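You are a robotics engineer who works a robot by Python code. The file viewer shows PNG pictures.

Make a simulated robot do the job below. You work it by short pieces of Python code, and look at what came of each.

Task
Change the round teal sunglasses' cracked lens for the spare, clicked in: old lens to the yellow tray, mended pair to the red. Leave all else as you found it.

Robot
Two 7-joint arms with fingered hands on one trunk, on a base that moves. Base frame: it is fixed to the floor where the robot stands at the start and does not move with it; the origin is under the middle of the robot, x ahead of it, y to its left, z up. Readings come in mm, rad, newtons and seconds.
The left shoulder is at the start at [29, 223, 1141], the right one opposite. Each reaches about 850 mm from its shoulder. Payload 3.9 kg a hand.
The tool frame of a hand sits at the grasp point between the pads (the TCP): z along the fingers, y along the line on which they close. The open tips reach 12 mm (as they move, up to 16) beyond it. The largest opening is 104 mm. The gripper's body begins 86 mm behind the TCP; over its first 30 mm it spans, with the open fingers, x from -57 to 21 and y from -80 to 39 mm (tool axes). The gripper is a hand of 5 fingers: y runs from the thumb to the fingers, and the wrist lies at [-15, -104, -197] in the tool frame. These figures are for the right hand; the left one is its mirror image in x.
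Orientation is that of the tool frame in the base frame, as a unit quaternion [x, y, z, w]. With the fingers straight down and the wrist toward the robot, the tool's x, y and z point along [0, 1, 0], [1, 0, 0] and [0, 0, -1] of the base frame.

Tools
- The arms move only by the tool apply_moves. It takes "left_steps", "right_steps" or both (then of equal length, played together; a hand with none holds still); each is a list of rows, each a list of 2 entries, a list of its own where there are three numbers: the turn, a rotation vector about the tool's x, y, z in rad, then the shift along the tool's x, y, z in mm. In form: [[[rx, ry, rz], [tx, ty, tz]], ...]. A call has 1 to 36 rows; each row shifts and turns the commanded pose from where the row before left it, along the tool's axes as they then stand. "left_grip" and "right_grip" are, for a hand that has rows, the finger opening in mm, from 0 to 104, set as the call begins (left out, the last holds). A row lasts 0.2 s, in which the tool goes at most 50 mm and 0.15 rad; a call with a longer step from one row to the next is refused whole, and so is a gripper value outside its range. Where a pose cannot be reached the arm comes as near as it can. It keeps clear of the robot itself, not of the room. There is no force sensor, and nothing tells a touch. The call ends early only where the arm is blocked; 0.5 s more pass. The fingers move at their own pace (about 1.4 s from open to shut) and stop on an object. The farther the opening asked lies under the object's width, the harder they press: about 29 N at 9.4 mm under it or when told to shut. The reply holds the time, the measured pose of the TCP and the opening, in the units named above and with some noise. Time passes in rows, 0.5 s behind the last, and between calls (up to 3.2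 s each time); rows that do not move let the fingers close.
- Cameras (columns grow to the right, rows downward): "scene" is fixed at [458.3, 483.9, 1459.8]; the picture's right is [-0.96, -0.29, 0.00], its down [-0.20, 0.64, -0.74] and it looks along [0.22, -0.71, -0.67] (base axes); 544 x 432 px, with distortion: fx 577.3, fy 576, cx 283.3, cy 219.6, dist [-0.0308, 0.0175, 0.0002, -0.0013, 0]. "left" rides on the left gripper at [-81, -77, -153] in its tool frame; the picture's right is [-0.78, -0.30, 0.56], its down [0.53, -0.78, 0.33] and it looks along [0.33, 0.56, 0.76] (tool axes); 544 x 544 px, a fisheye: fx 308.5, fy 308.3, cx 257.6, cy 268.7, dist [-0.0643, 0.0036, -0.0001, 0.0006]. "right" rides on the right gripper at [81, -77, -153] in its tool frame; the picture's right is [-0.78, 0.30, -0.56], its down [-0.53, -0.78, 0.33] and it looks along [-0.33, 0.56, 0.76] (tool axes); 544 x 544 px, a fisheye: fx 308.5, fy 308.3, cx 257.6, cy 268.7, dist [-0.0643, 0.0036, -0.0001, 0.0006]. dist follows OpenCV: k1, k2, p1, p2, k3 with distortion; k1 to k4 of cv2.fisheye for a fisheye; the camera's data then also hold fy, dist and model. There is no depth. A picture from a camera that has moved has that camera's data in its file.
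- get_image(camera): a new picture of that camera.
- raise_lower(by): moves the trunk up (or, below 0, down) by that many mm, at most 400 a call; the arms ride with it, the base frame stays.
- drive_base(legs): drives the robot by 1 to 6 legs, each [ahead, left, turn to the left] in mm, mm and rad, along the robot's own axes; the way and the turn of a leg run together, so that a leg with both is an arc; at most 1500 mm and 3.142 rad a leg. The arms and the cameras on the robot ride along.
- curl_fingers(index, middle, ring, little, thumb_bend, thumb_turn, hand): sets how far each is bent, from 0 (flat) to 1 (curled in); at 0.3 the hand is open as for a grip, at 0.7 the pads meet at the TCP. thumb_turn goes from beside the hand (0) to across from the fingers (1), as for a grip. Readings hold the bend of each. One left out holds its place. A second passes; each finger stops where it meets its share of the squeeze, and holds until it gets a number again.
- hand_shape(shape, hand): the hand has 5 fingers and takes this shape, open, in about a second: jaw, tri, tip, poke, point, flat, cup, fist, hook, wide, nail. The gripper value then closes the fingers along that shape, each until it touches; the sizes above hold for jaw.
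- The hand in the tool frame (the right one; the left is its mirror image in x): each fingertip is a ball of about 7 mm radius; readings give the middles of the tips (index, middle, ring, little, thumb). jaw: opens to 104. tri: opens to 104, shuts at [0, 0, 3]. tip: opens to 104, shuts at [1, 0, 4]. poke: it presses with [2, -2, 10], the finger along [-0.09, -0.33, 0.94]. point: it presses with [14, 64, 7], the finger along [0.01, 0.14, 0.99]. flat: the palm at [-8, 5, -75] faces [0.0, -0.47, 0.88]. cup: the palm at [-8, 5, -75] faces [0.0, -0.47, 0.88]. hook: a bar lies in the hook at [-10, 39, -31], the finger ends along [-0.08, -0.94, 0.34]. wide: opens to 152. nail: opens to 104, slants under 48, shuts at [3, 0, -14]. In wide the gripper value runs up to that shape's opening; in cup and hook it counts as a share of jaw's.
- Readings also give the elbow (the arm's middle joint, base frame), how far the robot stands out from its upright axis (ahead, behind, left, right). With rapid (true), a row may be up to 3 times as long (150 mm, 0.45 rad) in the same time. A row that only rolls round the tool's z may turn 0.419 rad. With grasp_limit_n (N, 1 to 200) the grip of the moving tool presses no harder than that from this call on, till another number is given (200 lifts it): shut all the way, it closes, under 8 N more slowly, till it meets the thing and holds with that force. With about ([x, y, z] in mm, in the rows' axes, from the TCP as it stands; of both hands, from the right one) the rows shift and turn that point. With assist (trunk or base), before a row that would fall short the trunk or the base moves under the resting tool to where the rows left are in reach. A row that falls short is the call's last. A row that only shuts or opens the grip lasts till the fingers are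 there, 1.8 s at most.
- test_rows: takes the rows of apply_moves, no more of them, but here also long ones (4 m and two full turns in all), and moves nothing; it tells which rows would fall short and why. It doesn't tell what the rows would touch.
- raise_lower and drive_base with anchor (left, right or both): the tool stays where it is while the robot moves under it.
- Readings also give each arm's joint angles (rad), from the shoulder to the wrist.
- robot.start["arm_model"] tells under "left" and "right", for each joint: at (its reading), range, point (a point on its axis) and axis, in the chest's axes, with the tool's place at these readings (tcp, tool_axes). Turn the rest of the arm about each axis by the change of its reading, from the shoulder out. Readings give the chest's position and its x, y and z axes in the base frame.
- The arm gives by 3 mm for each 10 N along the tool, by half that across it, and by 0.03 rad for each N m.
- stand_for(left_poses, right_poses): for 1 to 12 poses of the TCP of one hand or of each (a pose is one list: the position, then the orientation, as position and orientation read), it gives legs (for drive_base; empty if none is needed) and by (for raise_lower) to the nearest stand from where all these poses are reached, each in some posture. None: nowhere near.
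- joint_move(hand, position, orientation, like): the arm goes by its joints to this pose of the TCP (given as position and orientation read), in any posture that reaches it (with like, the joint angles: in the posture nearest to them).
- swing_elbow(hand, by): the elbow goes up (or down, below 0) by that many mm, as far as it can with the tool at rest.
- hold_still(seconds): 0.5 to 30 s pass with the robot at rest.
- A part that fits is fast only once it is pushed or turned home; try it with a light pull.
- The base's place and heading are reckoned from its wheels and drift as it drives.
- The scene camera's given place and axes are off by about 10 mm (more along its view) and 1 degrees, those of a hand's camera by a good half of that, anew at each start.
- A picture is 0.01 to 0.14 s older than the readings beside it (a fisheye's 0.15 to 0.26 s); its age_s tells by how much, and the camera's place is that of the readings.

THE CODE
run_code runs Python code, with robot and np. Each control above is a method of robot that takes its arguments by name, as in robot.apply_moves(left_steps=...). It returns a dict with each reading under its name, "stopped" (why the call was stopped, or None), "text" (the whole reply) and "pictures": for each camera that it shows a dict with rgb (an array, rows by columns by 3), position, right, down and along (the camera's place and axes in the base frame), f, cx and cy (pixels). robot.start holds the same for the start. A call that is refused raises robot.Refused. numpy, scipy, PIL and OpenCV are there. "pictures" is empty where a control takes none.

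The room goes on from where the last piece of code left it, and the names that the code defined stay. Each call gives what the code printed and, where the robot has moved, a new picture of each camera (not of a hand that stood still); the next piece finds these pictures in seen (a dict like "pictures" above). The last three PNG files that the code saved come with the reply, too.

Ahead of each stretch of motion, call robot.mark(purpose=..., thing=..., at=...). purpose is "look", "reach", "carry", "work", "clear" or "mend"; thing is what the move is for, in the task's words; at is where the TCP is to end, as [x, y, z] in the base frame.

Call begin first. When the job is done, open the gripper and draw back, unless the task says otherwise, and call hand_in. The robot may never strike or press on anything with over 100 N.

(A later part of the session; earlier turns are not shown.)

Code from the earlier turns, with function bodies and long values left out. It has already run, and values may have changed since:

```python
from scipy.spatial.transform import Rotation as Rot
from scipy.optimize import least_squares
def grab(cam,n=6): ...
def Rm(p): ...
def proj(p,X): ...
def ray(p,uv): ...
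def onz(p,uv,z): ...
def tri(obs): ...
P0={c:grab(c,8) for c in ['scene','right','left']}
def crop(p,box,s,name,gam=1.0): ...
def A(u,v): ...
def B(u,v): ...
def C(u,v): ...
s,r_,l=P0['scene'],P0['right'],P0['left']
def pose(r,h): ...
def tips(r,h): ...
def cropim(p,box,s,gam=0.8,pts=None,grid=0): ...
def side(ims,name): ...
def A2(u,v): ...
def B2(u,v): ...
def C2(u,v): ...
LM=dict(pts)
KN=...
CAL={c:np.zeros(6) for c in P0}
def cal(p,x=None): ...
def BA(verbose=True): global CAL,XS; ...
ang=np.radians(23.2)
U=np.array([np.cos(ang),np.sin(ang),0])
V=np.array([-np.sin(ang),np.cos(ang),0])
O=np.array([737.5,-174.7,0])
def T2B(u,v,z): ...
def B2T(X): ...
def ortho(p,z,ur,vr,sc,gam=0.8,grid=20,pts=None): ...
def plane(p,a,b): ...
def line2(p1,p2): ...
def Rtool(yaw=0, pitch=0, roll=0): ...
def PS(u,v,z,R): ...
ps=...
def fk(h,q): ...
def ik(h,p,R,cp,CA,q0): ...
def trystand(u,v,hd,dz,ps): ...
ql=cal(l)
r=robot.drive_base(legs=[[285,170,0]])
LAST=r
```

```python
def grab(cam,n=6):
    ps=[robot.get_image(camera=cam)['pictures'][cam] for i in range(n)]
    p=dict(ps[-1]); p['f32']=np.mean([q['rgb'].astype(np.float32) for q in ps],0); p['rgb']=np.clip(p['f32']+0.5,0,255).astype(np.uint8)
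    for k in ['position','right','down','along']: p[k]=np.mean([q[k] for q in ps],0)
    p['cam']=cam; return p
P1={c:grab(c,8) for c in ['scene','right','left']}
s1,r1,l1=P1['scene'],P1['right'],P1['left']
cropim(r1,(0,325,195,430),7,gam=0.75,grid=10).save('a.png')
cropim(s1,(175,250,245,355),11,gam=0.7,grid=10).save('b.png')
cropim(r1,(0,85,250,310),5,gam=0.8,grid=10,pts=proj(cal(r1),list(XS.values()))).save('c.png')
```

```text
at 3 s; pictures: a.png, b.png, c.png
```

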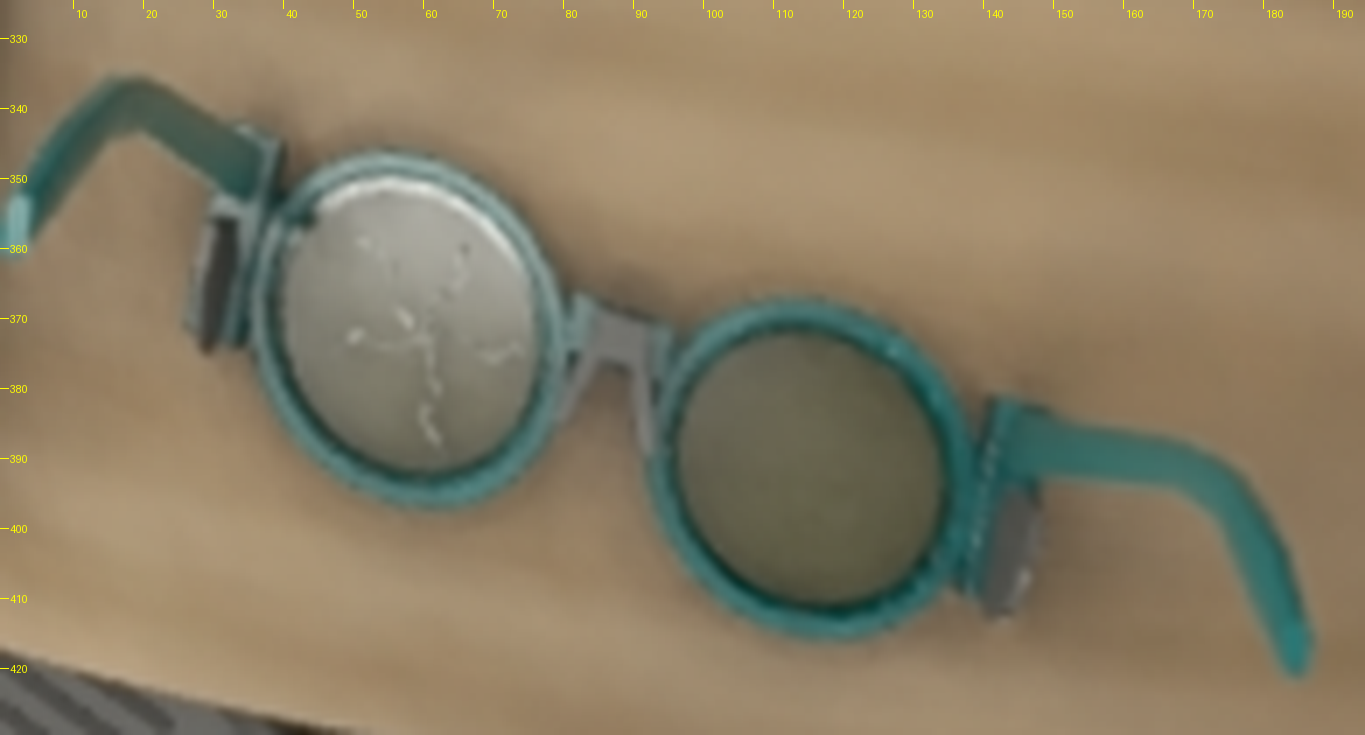

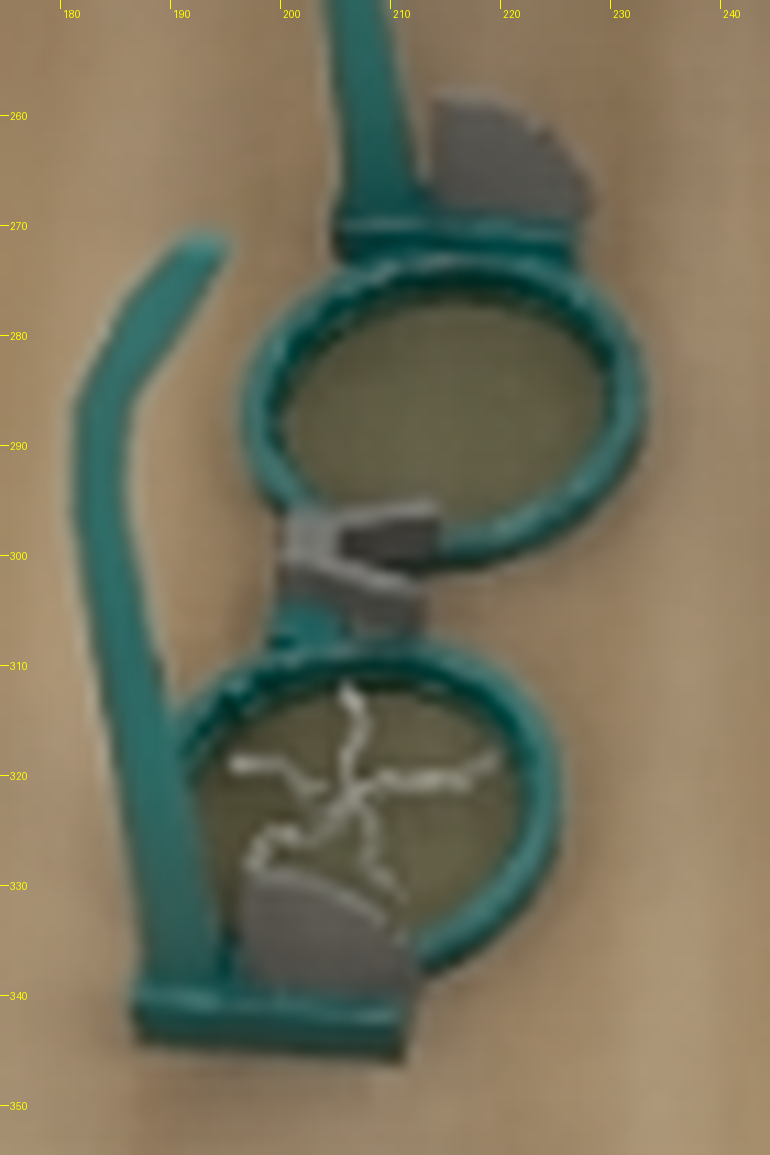

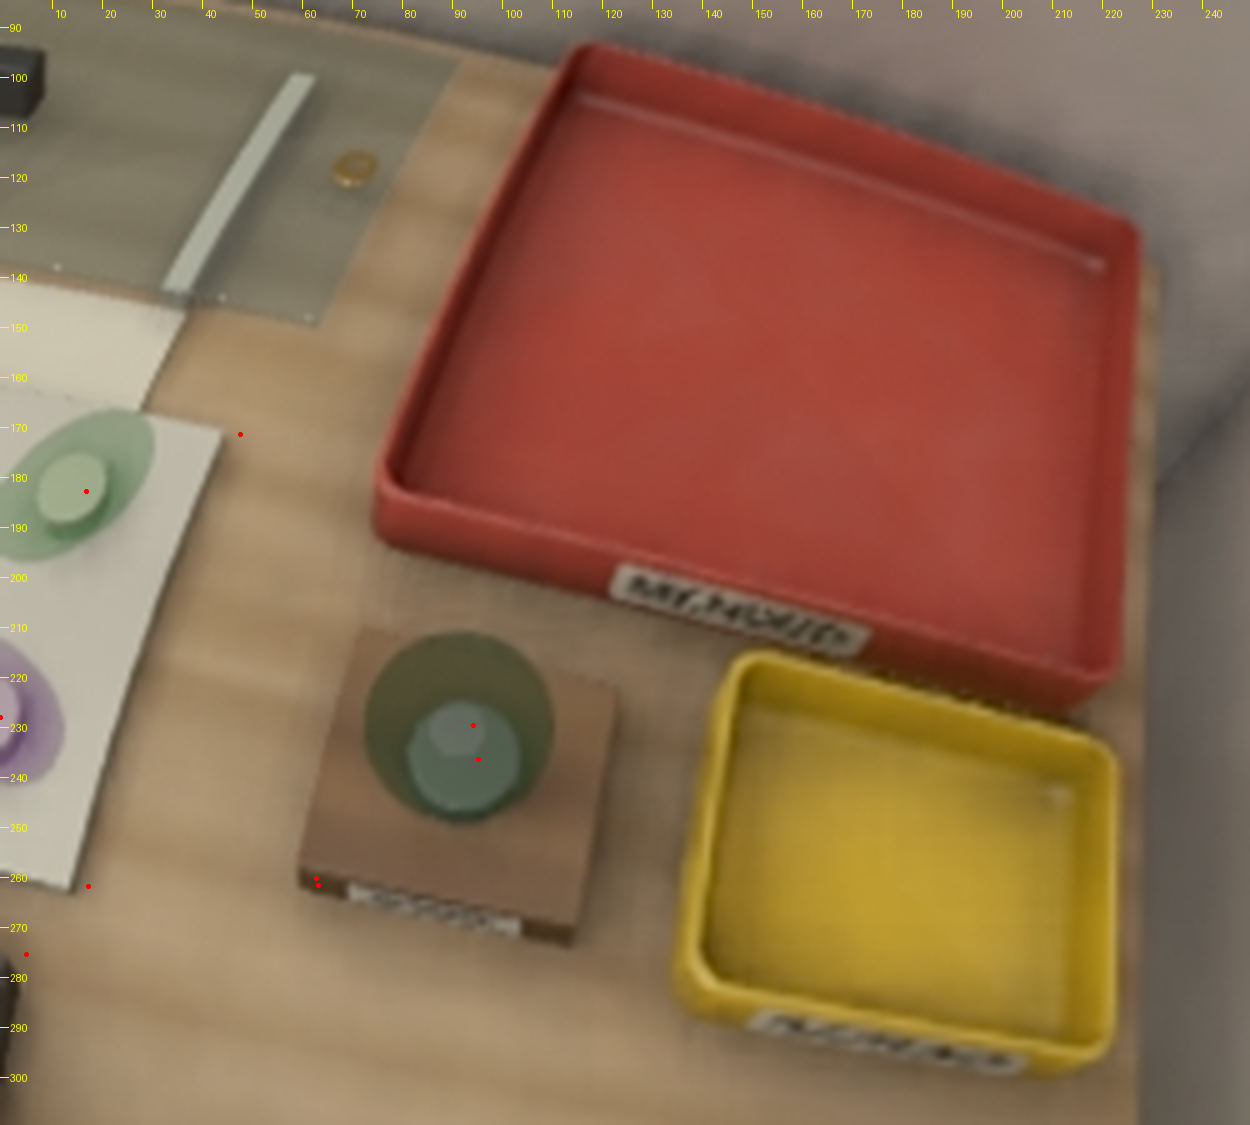

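```python
for c in P0: P0[c]['st']=0 if c!='scene' else 1
DR=np.zeros(3)
def drift(X,d):
    return (np.array(X)-[285,174,0])@Rot.from_rotvec([0,0,d[2]]).as_matrix().T+[285+d[0],174+d[1],0]
def cal(p,x=None,d=None):
    if x is None: x=CAL[p['cam']]
    if d is None: d=DR
    M=Rm(p); q={k:p[k] for k in ['f','fy','cx','cy','dist','model','cam','rgb']}
    if 'f32' in p: q['f32']=p['f32']
    M2=Rot.from_rotvec(x[:3]).as_matrix()@M; pos=p['position']+x[3:]@M
    if p.get('st',1)==0:
        pos=drift(pos,d); M2=M2@Rot.from_rotvec([0,0,d[2]]).as_matrix().T
    q['right'],q['down'],q['along']=M2; q['position']=pos
    return q
KN=[k+(0,) for k in KN]
def BA(verbose=True):
    global CAL,XS,DR
    names=list(LM); cams=['scene','left','right']
    x0=np.r_[np.concatenate([CAL[c] for c in cams]),DR,np.concatenate([tri([(cal(p),u) for p,u in LM[n]])[0] for n in names])]
    def f(x):
        cc={c:x[6*i:6*i+6] for i,c in enumerate(cams)}; d=x[18:21]; X=dict(zip(names,x[21:].reshape(-1,3))); res=[]; cache={}
        def g(p):
            if id(p) not in cache: cache[id(p)]=cal(p,cc[p['cam']],d)
            return cache[id(p)]
        for n in names:
            for p,u in LM[n]: res+=list((proj(g(p),X[n])[0]-u)/0.6)
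        for p,Y,u,sg,st in KN: res+=list((proj(g(p),Y if st else drift(Y,d))[0]-u)/sg)
        res+=list(cc['scene']/[.012,.012,.012,9,9,14])+list(d/[6,6,.01])
        for c in cams[1:]: res+=list(cc[c]/[.008,.008,.008,4,4,6])
        res+=[(X['corner'][2]-X['blockc_low'][2])/1.5,(X['sheet1'][2]-X['sheet2'][2])/1.,(X['sheet1'][2]-X['corner'][2]-2)/2,(X['tipL'][2]-X['tipR'][2])/1.5,(X['pegG'][2]-X['pegP'][2])/1.]
        return np.array(res)
    o=least_squares(f,x0,loss='soft_l1',x_scale='jac')
    CAL={c:o.x[6*i:6*i+6] for i,c in enumerate(cams)}; DR=o.x[18:21]; XS=dict(zip(names,o.x[21:].reshape(-1,3)))
    if verbose:
        cov=np.linalg.inv(o.jac.T@o.jac); sd=np.sqrt(np.diag(cov))
        for c in cams: print(c,np.degrees(CAL[c][:3]),CAL[c][3:])
        print('drift',DR*[1,1,57.3])
        for i,n in enumerate(names): print(n,B2T(XS[n]),sd[21+3*i:24+3*i].round(1),np.array([proj(cal(p),XS[n])[0]-u for p,u in LM[n]]).round(1).tolist())
        print([np.round(proj(cal(p),Y if st else drift(Y,DR))[0]-u,1).tolist() for p,Y,u,sg,st in KN])
def px(box,sc): return lambda u,v: np.array([box[0]+u/sc-.5,box[1]+v/sc-.5])
a=px((0,325),7); c=px((0,85),5)
LM['crack'].append((r1,a(422,338))); LM['tipR'].append((r1,a(1295,662))); LM['tipL'].append((r1,a(14,225)))
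LM['spare'].append((r1,c(459,727))); LM['ped'].append((r1,c(464,756))); LM['sheet1'].append((r1,c(72,891))); LM['sheet2'].append((r1,c(223,430)))
LM['pegG'].append((r1,c(72,488))); LM['blockc'][0]=(s,(55+730/12-.5,280+645/12-.5)); LM['blockc'].append((r1,c(299,872)))
LM['nose'].append((r1,a(615,338)))
LM['foot']=[(r_,(111.5,299)),(l,(461,276))]
TR1=tips(LAST,'right')
side([cropim(s1,(110,120,230,190),8,pts=proj(cal(s1),TR1),grid=10)],'a.png')
cropim(l1,(360,50,544,330),5,grid=10,pts=proj(cal(l1),list(XS.values()))).save('b.png')
BA()
```

```text
scene [0.28 1.31 0.23] [ 11.97   3.29 -26.25]
left [-0.56  0.17  0.67] [ 3.72 -1.92 -8.67]
right [-0.36  0.28  0.16] [-0.54 -0.19  1.  ]
drift [-5.37  2.83 -0.11]
crack [ 67.46 211.19 801.11] [1.1 1.2 2.5] [[-0.4, -0.0], [-0.6, 0.3], [0.3, -0.4], [-0.1, -0.0]]
tipL [ 68.62 246.41 946.53] [1.  1.2 1.7] [[-0.0, -0.1], [-0.2, -0.4], [0.3, 0.1], [0.0, -0.1]]
tipR [ 43.93 114.19 947.07] [1.2 1.4 1.8] [[0.5, -0.2], [0.2, 0.1], [0.7, -0.4], [-0.4, -0.7]]
corner [ -1.8    1.79 799.46] [1.7 1.9 2.7] [[0.1, -0.3], [-0.1, -0.1], [-0.0, -0.0]]
lensR [ 54.57 144.85 800.34] [1.4 1.5 2.6] [[-0.1, -0.4], [-0.1, 0.1], [-0.1, 0.2]]
spare [230.99 196.18 826.73] [1.5 1.  2.9] [[0.1, -0.0], [0.3, 0.1], [-0.2, 0.1], [-0.1, -0.1]]
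blockc [193.19 228.01 812.58] [1.3 1.1 2.8] [[0.3, -0.2], [-0.0, 0.1], [-1.6, 0.3], [0.3, 0.0]]
blockc_low [194.   227.99 799.52] [1.6 1.3 2.8] [[-0.3, -0.2], [0.0, -0.4], [0.5, 0.7]]
nose [ 72.28 177.94 814.38] [1.1 1.2 2.5] [[-0.1, 0.1], [-0.3, -0.1], [-0.4, 0.0], [0.4, 0.3]]
sheet1 [179.48 289.67 802.79] [1.2 1.1 2.7] [[0.1, -0.0], [-0.1, 0.1], [-0.0, -0.4], [-0.3, -0.0]]
sheet2 [312.94 289.93 803.78] [1.9 1.3 3. ] [[-0.1, 0.2], [0.0, -0.2], [0.1, 0.5], [0.5, 0.3]]
mat1 [155.93 298.78 816.14] [1.4 1.2 2.8] [[0.3, 0.4], [0.4, -0.3], [0.1, -0.1]]
mat2 [ 18.02 299.98 817.09] [1.8 1.5 3.3] [[-0.6, 0.5], [-0.2, -0.6]]
pegG [279.29 326.49 812.71] [1.6 1.3 2.9] [[-0.1, 0.3], [0.2, -0.1], [0.2, -0.1], [-0.0, 0.2]]
pegP [212.3  326.8  812.36] [1.5 1.2 2.9] [[0.2, 0.1], [-0.1, -0.3], [-0.0, -0.3]]
clampU [300.33 -41.41 909.74] [4.1 3.  3.8] [[0.0, -0.2], [-0.1, 0.3]]
clampL [298.23 -35.49 870.98] [4.2 3.1 4.1] [[-0.0, 0.1], [0.1, -0.2]]
ped [224.89 193.14 823.22] [1.6 1.1 2.9] [[-0.2, 0.1], [0.2, -0.1], [-0.3, -0.1], [-0.1, 0.7]]
foot [ 63.11  27.56 -56.58] [ 6.8  4.5 22.2] [[-0.0, 0.0], [-0.0, -0.0]]
[[2.2, -0.4], [-1.0, -1.2], [0.2, 0.4], [1.7, 0.9], [0.4, 1.4], [0.7, 0.1], [0.1, -0.4], [-1.8, 1.3], [-0.1, 0.3], [0.0, 0.9], [-0.3, -0.8]]
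at 3 s; pictures: a.png, b.png
```

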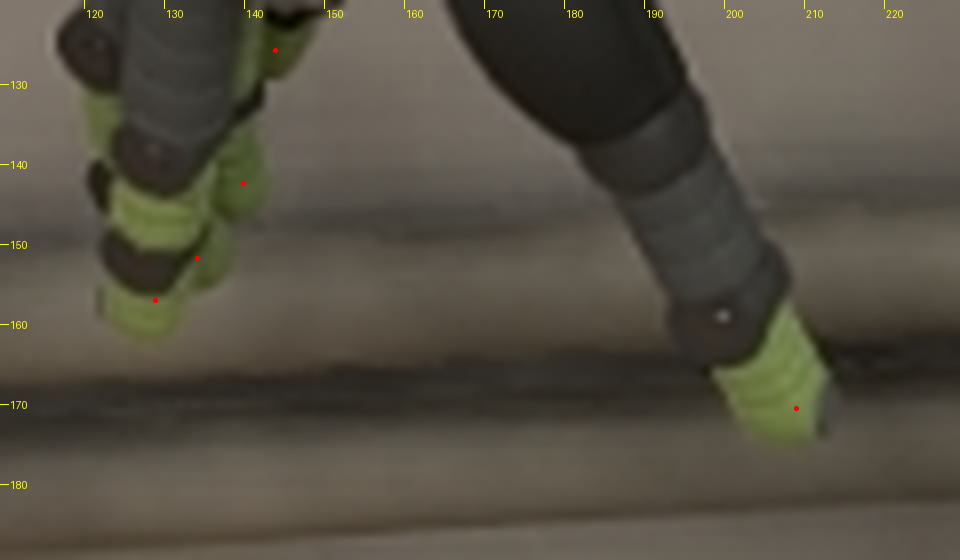

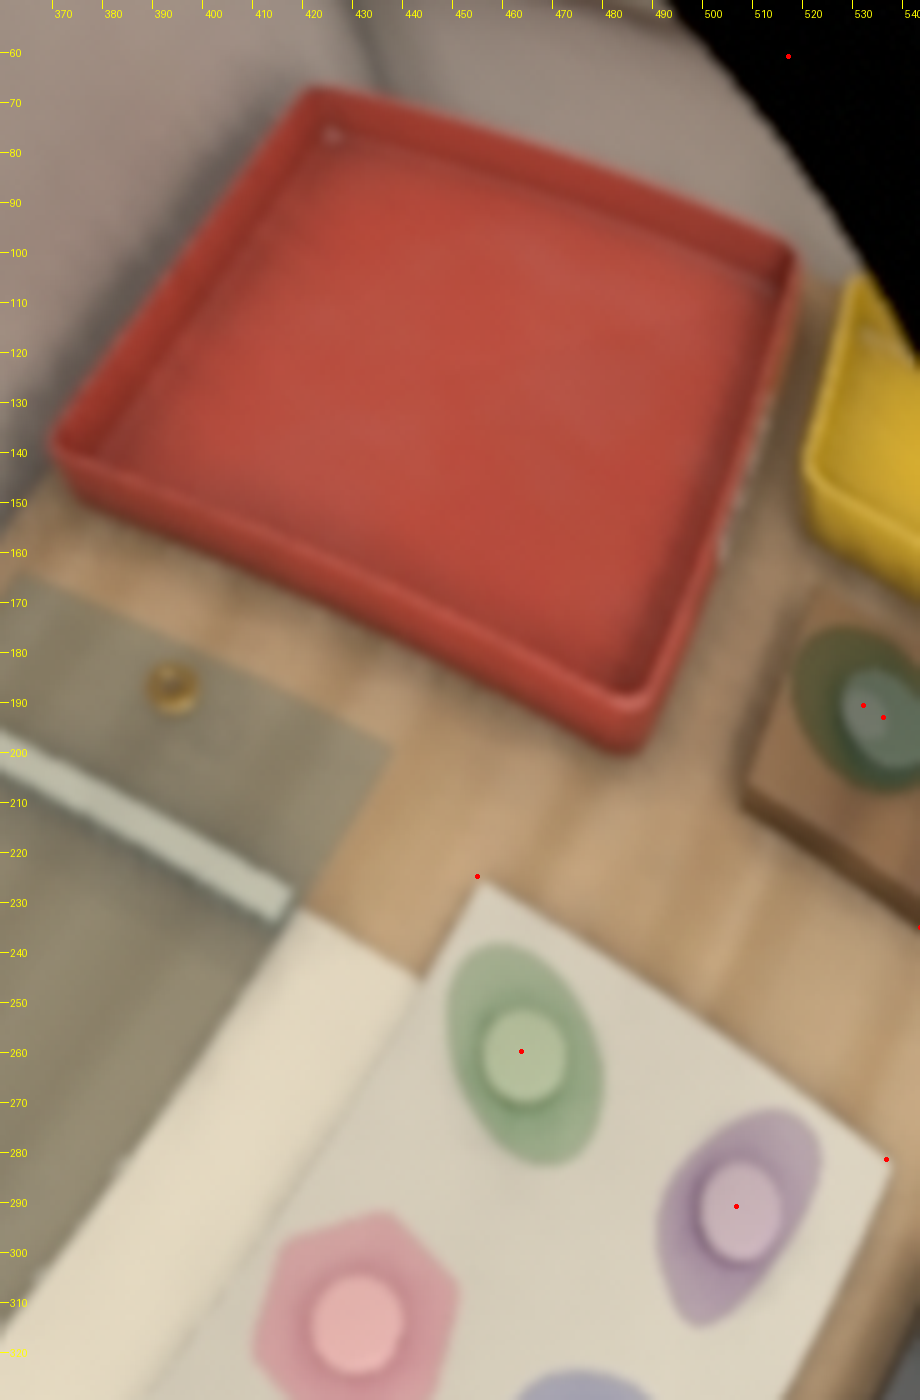

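```python
b=px((360,50),5)
LM['sheet2'].append((l1,b(481,877))); LM['sheet1'].append((l1,b(893,1165))); LM['pegG'].append((l1,b(524,1055))); LM['pegP'].append((l1,b(741,1210)))
LM['knob']=[(l1,b(173,688)),(r1,c(355,169))]
LM['glassc']=[(l1,b(393,750)),(r1,c(319,326))]
LM['redin']=[(l1,b(333,135)),(r1,c(1098,264)),(l,C2(328,281))]
LM['redtopL']=[(l1,b(636,703)),(r1,c(392,481)),(s1,A2(174,789))]
del LM['foot']
KN+= [(s1,TR1[4],(207.2,169.5),1,1),(s1,TR1[0],(127.3,157.2),1,1),(s1,TR1[2],(138.3,142.6),1,1)]
KN+= [(r_,T2B(45,41,0),(111.5,299),3,0)][:0]
BA()
side([ortho(r1,807,(20,110),(95,260),8,grid=10,gam=0.7)],'a.png')
side([ortho(s1,807,(20,110),(95,260),8,grid=10,gam=0.7)],'b.png')
side([ortho(p,827,(195,265),(160,230),8,grid=10) for p in (s1,r1)],'c.png')
```

```text
scene [0.16 1.22 0.14] [  9.52   4.84 -22.13]
left [-0.75  0.14  0.54] [ 3.58 -0.93 -8.02]
right [-0.5   0.43  0.18] [-0.13  0.32  2.57]
drift [-3.61  2.64 -0.13]
crack [ 68.03 210.56 802.07] [1.  1.1 2.1] [[-0.4, 0.1], [-0.7, 0.2], [0.4, -0.6], [-0.0, -0.0]]
tipL [ 69.1  245.4  946.46] [0.8 1.1 1.4] [[0.1, -0.2], [-0.4, -0.2], [0.9, -0.1], [-0.0, -0.5]]
tipR [ 44.63 113.6  946.92] [1.  1.3 1.5] [[0.4, -0.2], [-0.1, 0.2], [0.6, -0.4], [-0.2, -0.6]]
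corner [ -1.47   2.2  800.7 ] [1.5 1.8 2.3] [[0.2, -0.2], [-0.3, -0.0], [-0.1, -0.3]]
lensR [ 55.18 144.31 801.02] [1.3 1.4 2.3] [[-0.1, -0.2], [-0.2, 0.2], [-0.1, -0.0]]
spare [230.27 195.85 828.35] [1.3 0.9 2.2] [[0.2, 0.0], [0.2, -0.0], [-0.2, 0.2], [0.0, -0.0]]
blockc [192.83 227.41 814.08] [1.2 1.  2.2] [[0.4, -0.1], [-0.1, 0.0], [-1.5, 0.3], [0.4, 0.0]]
blockc_low [193.79 227.21 800.89] [1.4 1.1 2.3] [[-0.3, -0.1], [0.1, -0.4], [0.7, 0.6]]
nose [ 72.83 177.42 815.14] [1.  1.2 2.1] [[-0.2, 0.2], [-0.5, -0.1], [-0.4, -0.1], [0.5, 0.4]]
sheet1 [179.25 288.77 804.44] [1.  0.9 2.1] [[0.2, -0.0], [-0.1, -0.1], [0.1, -0.4], [-0.2, -0.2], [0.0, 0.0]]
sheet2 [311.59 288.66 805.93] [1.6 1.  2.3] [[0.0, -0.0], [0.2, -0.3], [0.2, 0.4], [1.0, 0.3], [-0.3, 0.5]]
mat1 [156.07 297.9  817.51] [1.3 1.1 2.4] [[0.2, 0.5], [0.3, -0.5], [0.2, -0.1]]
mat2 [ 19.6  299.25 816.71] [1.7 1.4 3.2] [[-0.6, 0.5], [-0.2, -0.6]]
pegG [278.19 325.3  814.68] [1.2 0.9 2.1] [[0.1, 0.2], [0.3, -0.2], [0.3, -0.0], [0.2, 0.0], [-0.1, 0.1]]
pegP [212.12 325.47 814.12] [1.1 0.9 2.1] [[0.1, -0.0], [0.1, -0.5], [0.1, -0.5], [-0.0, 0.3]]
clampU [299.21 -41.6  910.39] [3.8 2.8 3.3] [[0.0, -0.3], [-0.1, 0.4]]
clampL [297.09 -35.69 871.88] [3.8 2.9 3.5] [[-0.0, 0.1], [0.0, -0.1]]
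ped [224.2  192.82 824.85] [1.3 1.  2.2] [[-0.2, 0.1], [0.1, -0.2], [-0.3, -0.0], [0.0, 0.7]]
knob [406.78 287.05 818.48] [2.  1.1 2.6] [[-0.0, -0.1], [-0.1, 0.1]]
glassc [345.69 273.16 815.95] [1.6 1.  2.5] [[-0.0, -0.0], [-0.0, 0.0]]
redin [471.76  31.86 812.56] [3.2 1.5 3. ] [[0.1, -0.0], [0.1, 0.2], [-0.3, 0.1]]
redtopL [290.82 231.54 825.42] [1.5 1.3 2.8] [[-0.1, 0.0], [-0.4, 2.2], [-1.4, -0.6]]
[[2.5, -0.5], [-0.6, -1.2], [0.8, 0.6], [1.3, 2.0], [0.4, 1.1], [0.7, -0.1], [0.0, -0.5], [-1.2, 1.3], [0.0, -0.4], [-0.1, 0.3], [0.2, -0.4], [-0.4, 1.0], [-0.1, 0.7], [-0.1, 0.7]]
at 3 s; pictures: a.png, b.png, c.png
```

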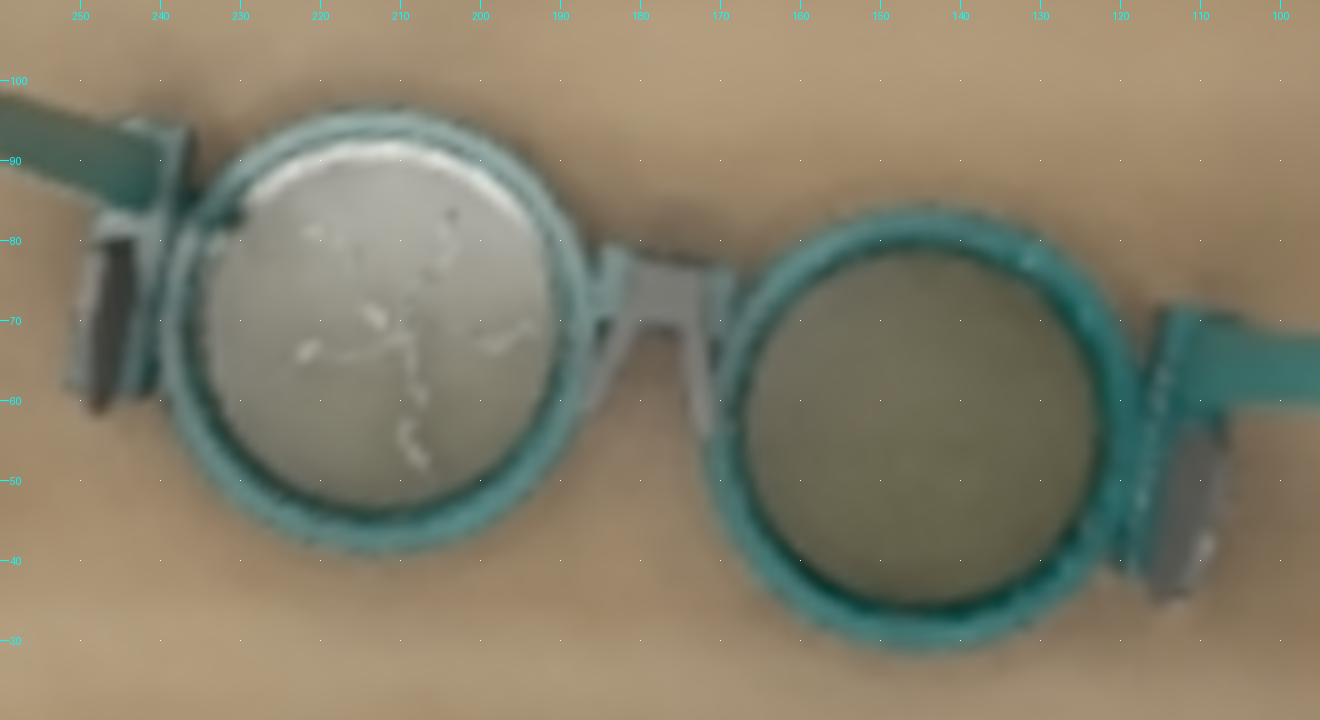

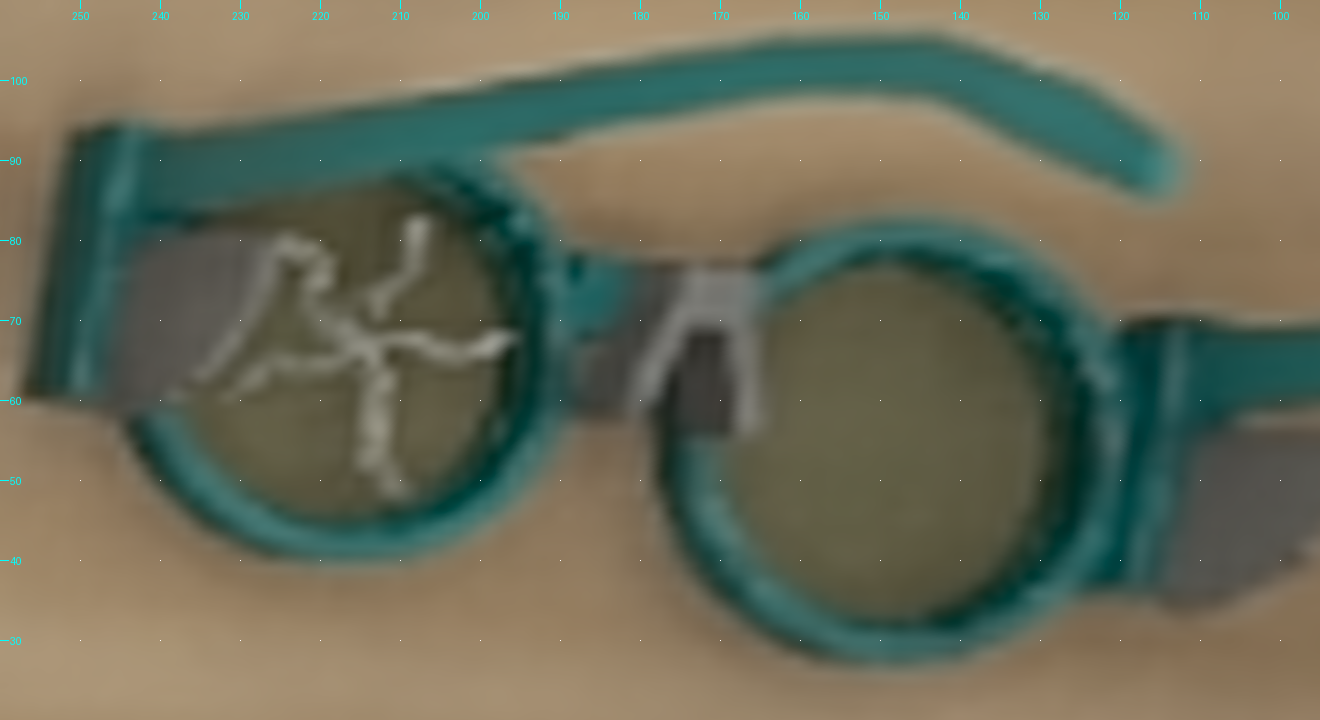

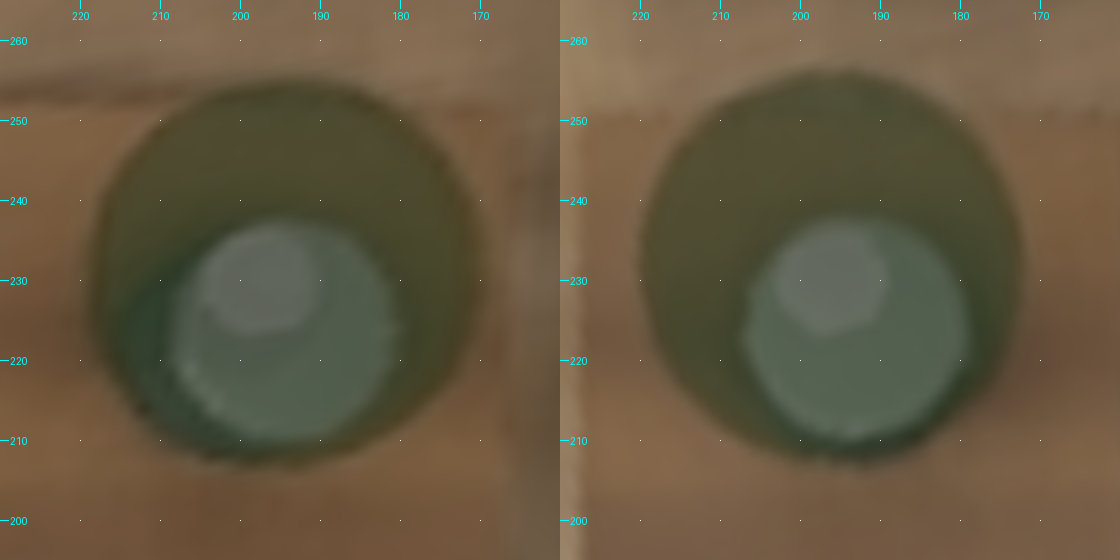

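```python
from scipy.interpolate import PchipInterpolator
from scipy.spatial.transform import Slerp
def rows_for(p0,R0,wps,step=35,rstep=0.12,ease=True,n=None):
    Ps=[np.array(p0,float)]+[np.array(w[0],float) for w in wps]; Rs=[R0]+[w[1] for w in wps]
    d=[max(np.linalg.norm(Ps[i+1]-Ps[i])/step,Rot.from_matrix(Rs[i].T@Rs[i+1]).magnitude()/rstep,1e-3) for i in range(len(wps))]
    t=np.r_[0,np.cumsum(d)]
    f=PchipInterpolator(t,np.array(Ps)); sl=Slerp(t,Rot.from_matrix(np.array(Rs)))
    if n is None: n=int(np.ceil(t[-1]*(1.2 if ease else 1)))+(1 if ease else 0)
    while True:
        k=np.arange(n+1)/n
        if ease: k=0.55*k+0.45*(0.5-0.5*np.cos(np.pi*k))
        tt=np.clip(k*t[-1],0,t[-1]); PP=f(tt); RR=sl(tt).as_matrix()
        rows=[[Rot.from_matrix(RR[i].T@RR[i+1]).as_rotvec().tolist(),(RR[i].T@(PP[i+1]-PP[i])).tolist()] for i in range(n)]
        if max(np.linalg.norm(x[1]) for x in rows)<49 and max(np.linalg.norm(x[0]) for x in rows)<0.147: return rows,PP,RR
        n+=1
def rep(r,h='right'):
    p,R=pose(r,h); y=R[:,1]
    print('stopped',r['stopped'],'| t',r['t'],h,'T',B2T(p),'yaw',round(np.degrees(np.arctan2(y@V,y@U)),1),'z',B2T(R[:,2]+O).round(3).tolist(),'open',r[h+'_opening'],'elbow',B2T(r[h+'_elbow']).round(),'q',r[h+'_joint angles'])
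    print('  tips',r[h+'_fingertips'],'bend',r[h+'_bend'])
CMD={h:pose(LAST,h) for h in ('left','right')}
def go(wps,h='right',grip=None,step=35,rstep=0.12,ease=True,n=None,extra=0,test=False,**kw):
    global LAST
    wps=[(T2B(*w[0]),w[1]) for w in wps]
    rows,PP,RR=rows_for(*CMD[h],wps,step,rstep,ease,n)
    rows+=[[[0,0,0],[0,0,0]]]*extra
    if test: print(B2T(PP).round()); print(robot.test_rows(**{h+'_steps':rows})['text']); return
    if grip is not None: kw[h+'_grip']=grip
    r=robot.apply_moves(**{h+'_steps':rows},**kw); LAST=r; CMD[h]=(PP[-1],RR[-1]); rep(r,h)
    p,R=pose(r,h); print('  err',B2T(p)-B2T(PP[-1]),'rot',np.degrees(Rot.from_matrix(R@RR[-1].T).as_rotvec()))
    return r
def mark(purpose,thing,t): robot.mark(purpose=purpose,thing=thing,at=[round(float(x),1) for x in T2B(*t)])
FY=np.radians(-10.0); RG=Rtool(FY)
print(B2T(CMD['right'][0]))
W=[((72,188,985),Rtool(np.radians(-14))),((68,206,930),RG),((68,208,850),RG)]
go(W,test=True)
mark('reach','round teal sunglasses',(68,208,850))
LAST=robot.hand_shape(shape='tri',hand='right'); rep(LAST)
r=go(W,grip=76)
```

```text
[ 102.68   86.   1000.8 ]
[[ 103.   86. 1001.]
 [  96.  107. 1000.]
 [  88.  132.  999.]
 [  80.  158.  995.]
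 [  74.  180.  989.]
 [  70.  195.  976.]
 [  68.  204.  943.]
 [  68.  207.  914.]
 [  68.  208.  888.]
 [  68.  208.  867.]
 [  68.  208.  850.]]
every row is in reach
right fingertips at the last pose, as now bent (base frame): [[773.0, 62.0, 848.0], [778.0, 45.0, 847.0], [782.0, 29.0, 851.0], [783.0, 14.0, 870.0], [660.0, 29.0, 849.0]]
stopped None | t 3.8 right T [ 102.92   85.79 1000.4 ] yaw -23.2 z [-0.001, 0.002, -1.0] open 102.1 elbow [-170.   71.  952.] q [0.902, 0.396, -0.246, 1.955, 0.475, -2.011, 0.4]
  tips [[8.9, 58.6, 3.2], [-9.1, 59.4, 4.0], [-24.9, -7.1, -51.2], [-37.2, -8.6, -55.0], [0.0, -59.7, 2.5]] bend [0.31, 0.3, 0.93, 0.92, 0.3, 0.97]
stopped None | t 7.1 right T [ 66.38 206.66 851.4 ] yaw -10.0 z [-0.001, 0.002, -1.0] open 75.6 elbow [-263.   45.  927.] q [0.677, 0.649, -0.77, 2.197, 0.517, -1.571, 0.763]
  tips [[9.4, 45.1, 4.4], [-8.5, 45.4, 4.3], [-25.4, -7.3, -54.5], [-36.8, -7.7, -61.9], [0.6, -45.7, 2.6]] bend [0.41, 0.41, 0.95, 0.96, 0.42, 0.99]
  err [-1.62 -1.34  1.4 ] rot [0.07 0.09 0.04]
at 7 s; pictures: scene, right
```

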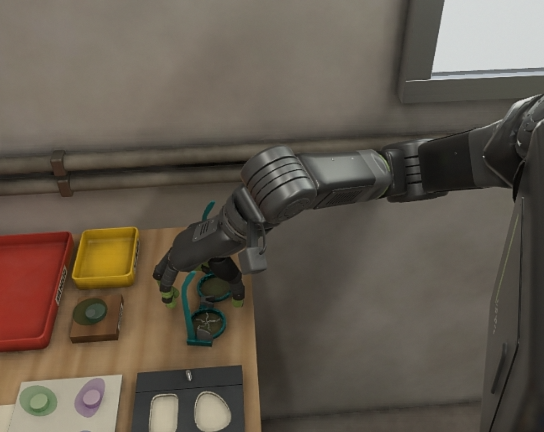

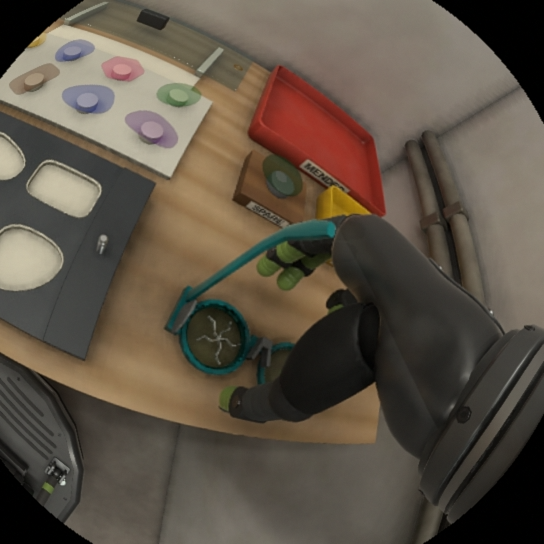

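```python
r2=grab('right',14); s2=grab('scene',6); R2=LAST
cropim(r2,(160,280,280,390),10,gam=0.6,grid=10).save('a.png')
cropim(r2,(225,140,320,230),10,gam=0.7,grid=10).save('b.png')
cropim(s2,(140,200,280,360),7,gam=0.7,grid=10,pts=proj(cal(s2),tips(LAST,'right'))).save('c.png')
```

```text
at 7 s; pictures: a.png, b.png, c.png
```

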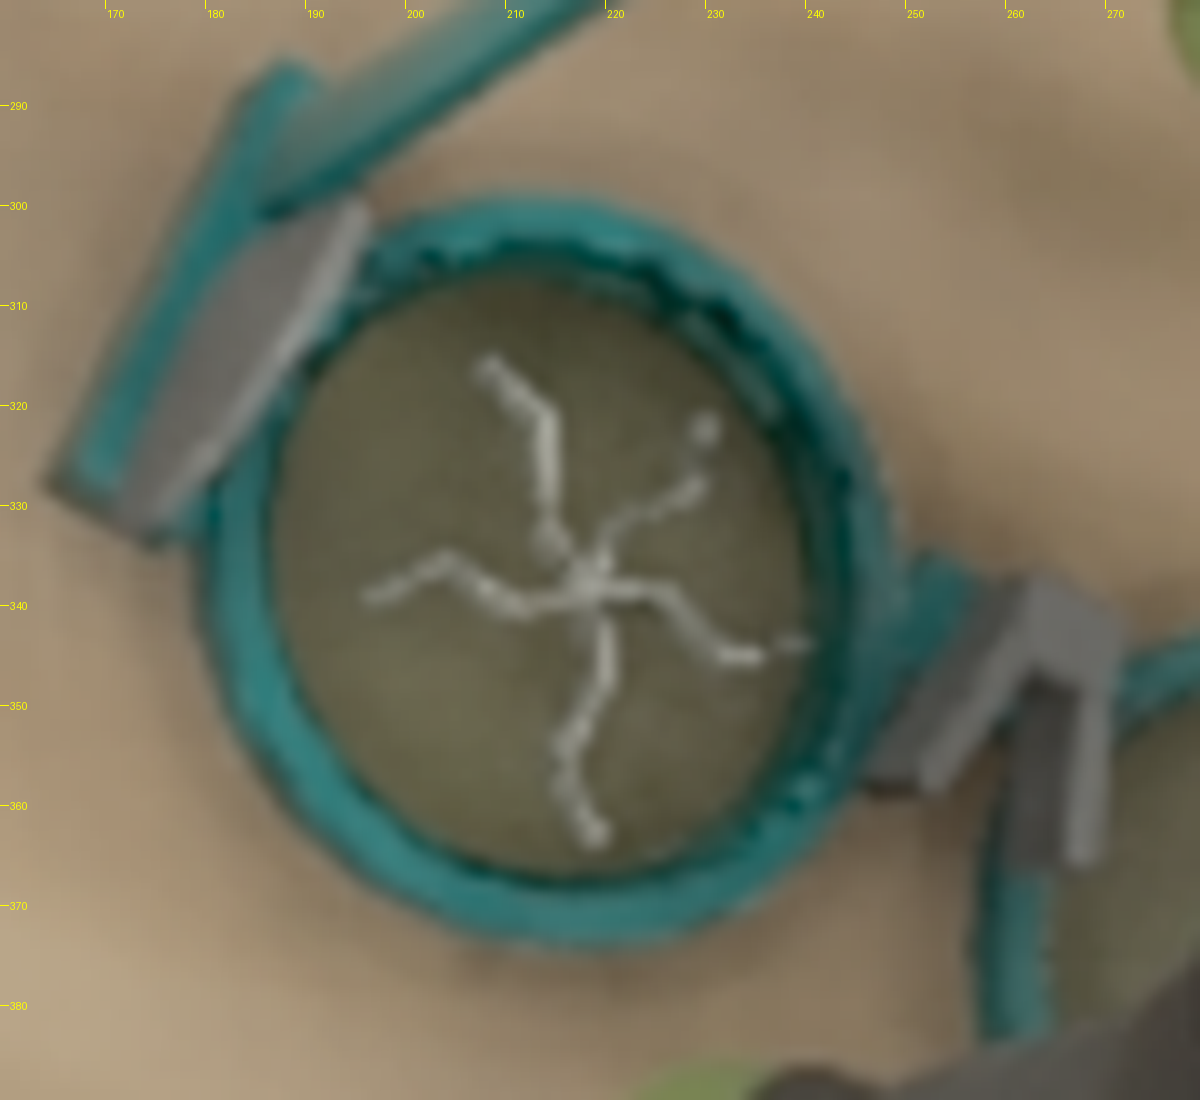

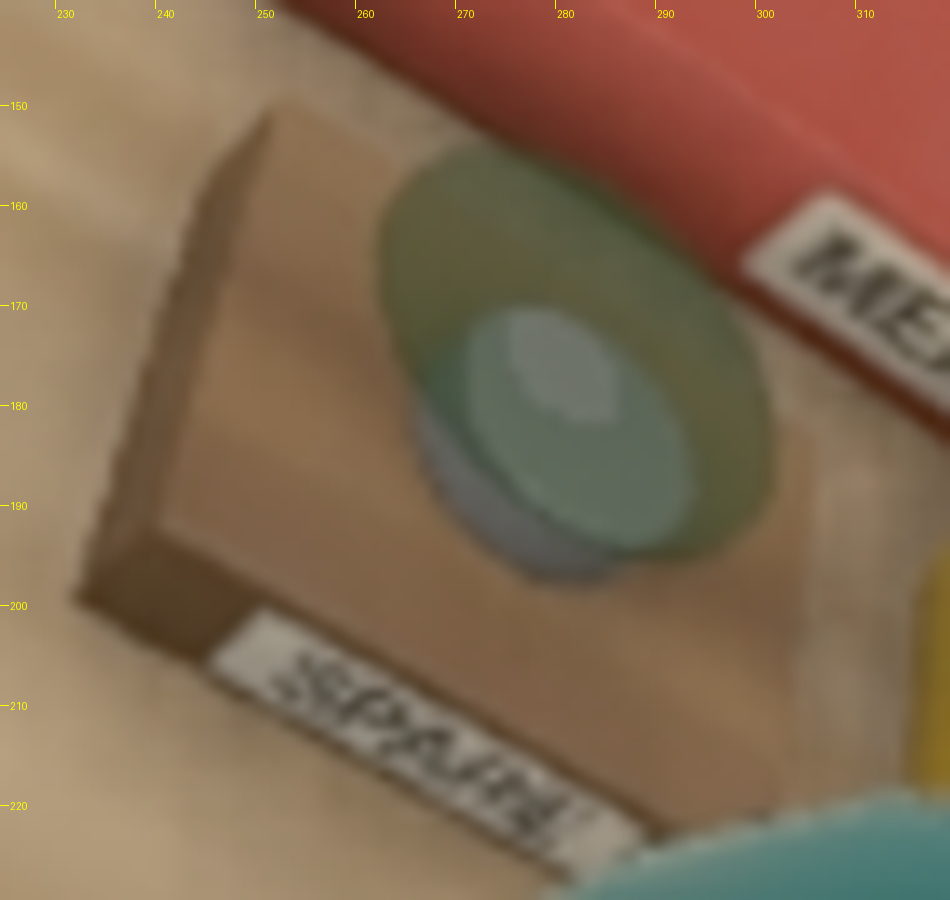

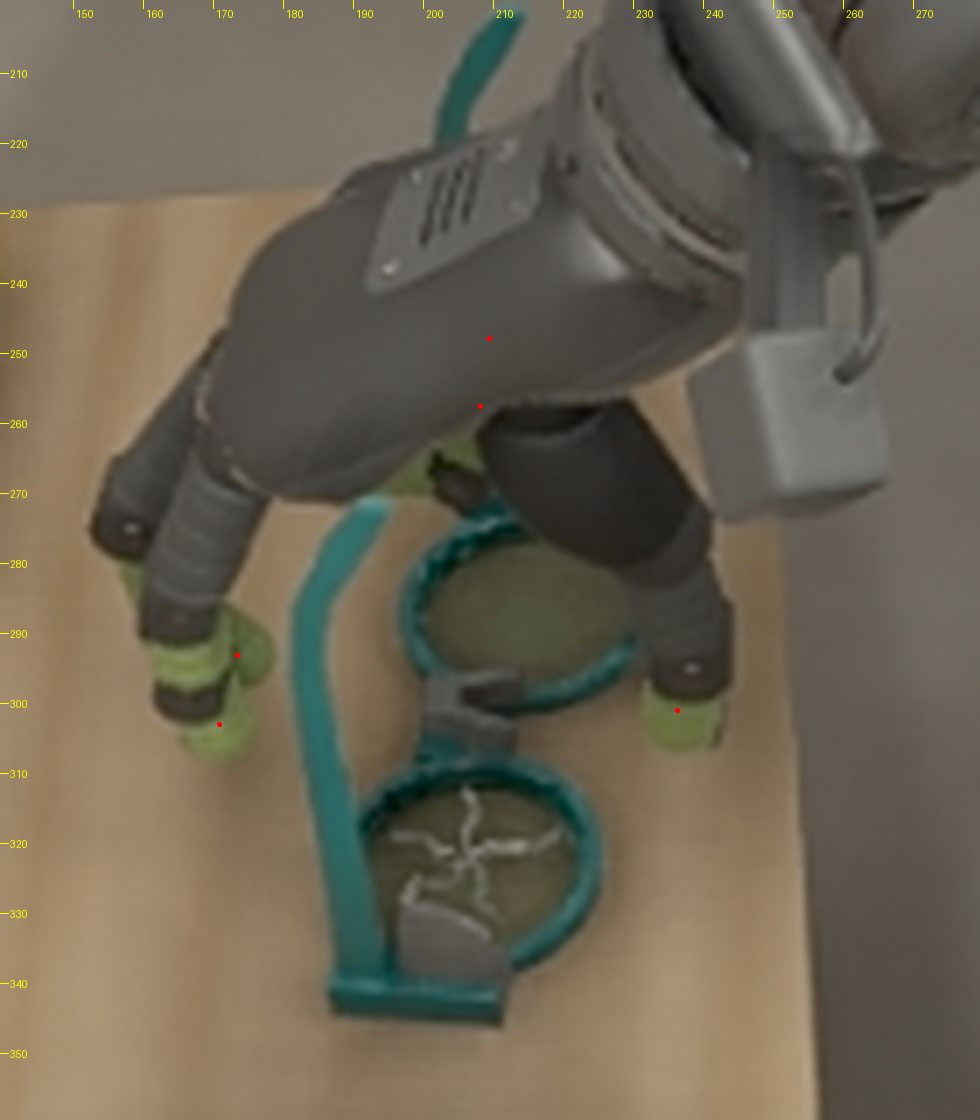

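```python
a=px((160,280),10); b=px((225,140),10); c=px((140,200),7)
LM['crack'].append((r2,a(592,587))); LM['ped'].append((r2,b(579,428))); LM['blockc'].append((r2,b(155,527))); LM['blockc_low'].append((r2,b(72,598)))
LM['nose'].append((r2,a(1068,630)))
LM['spare'].append((r2,b(577,353)))
T2=tips(R2,'right')
KN+=[(s2,T2[4],c(681,714),1,1),(s2,T2[0],c(217,724),1,1),(s2,T2[1],c(240,652),1,1)]
cropim(r2,(0,0,272,250),5,grid=10,pts=proj(cal(r2),list(XS.values()))).save('a.png')
cropim(r2,(200,200,400,460),5,grid=10,pts=proj(cal(r2),np.r_[list(XS.values()),T2])).save('b.png')
```

```text
at 7 s; pictures: a.png, b.png
```

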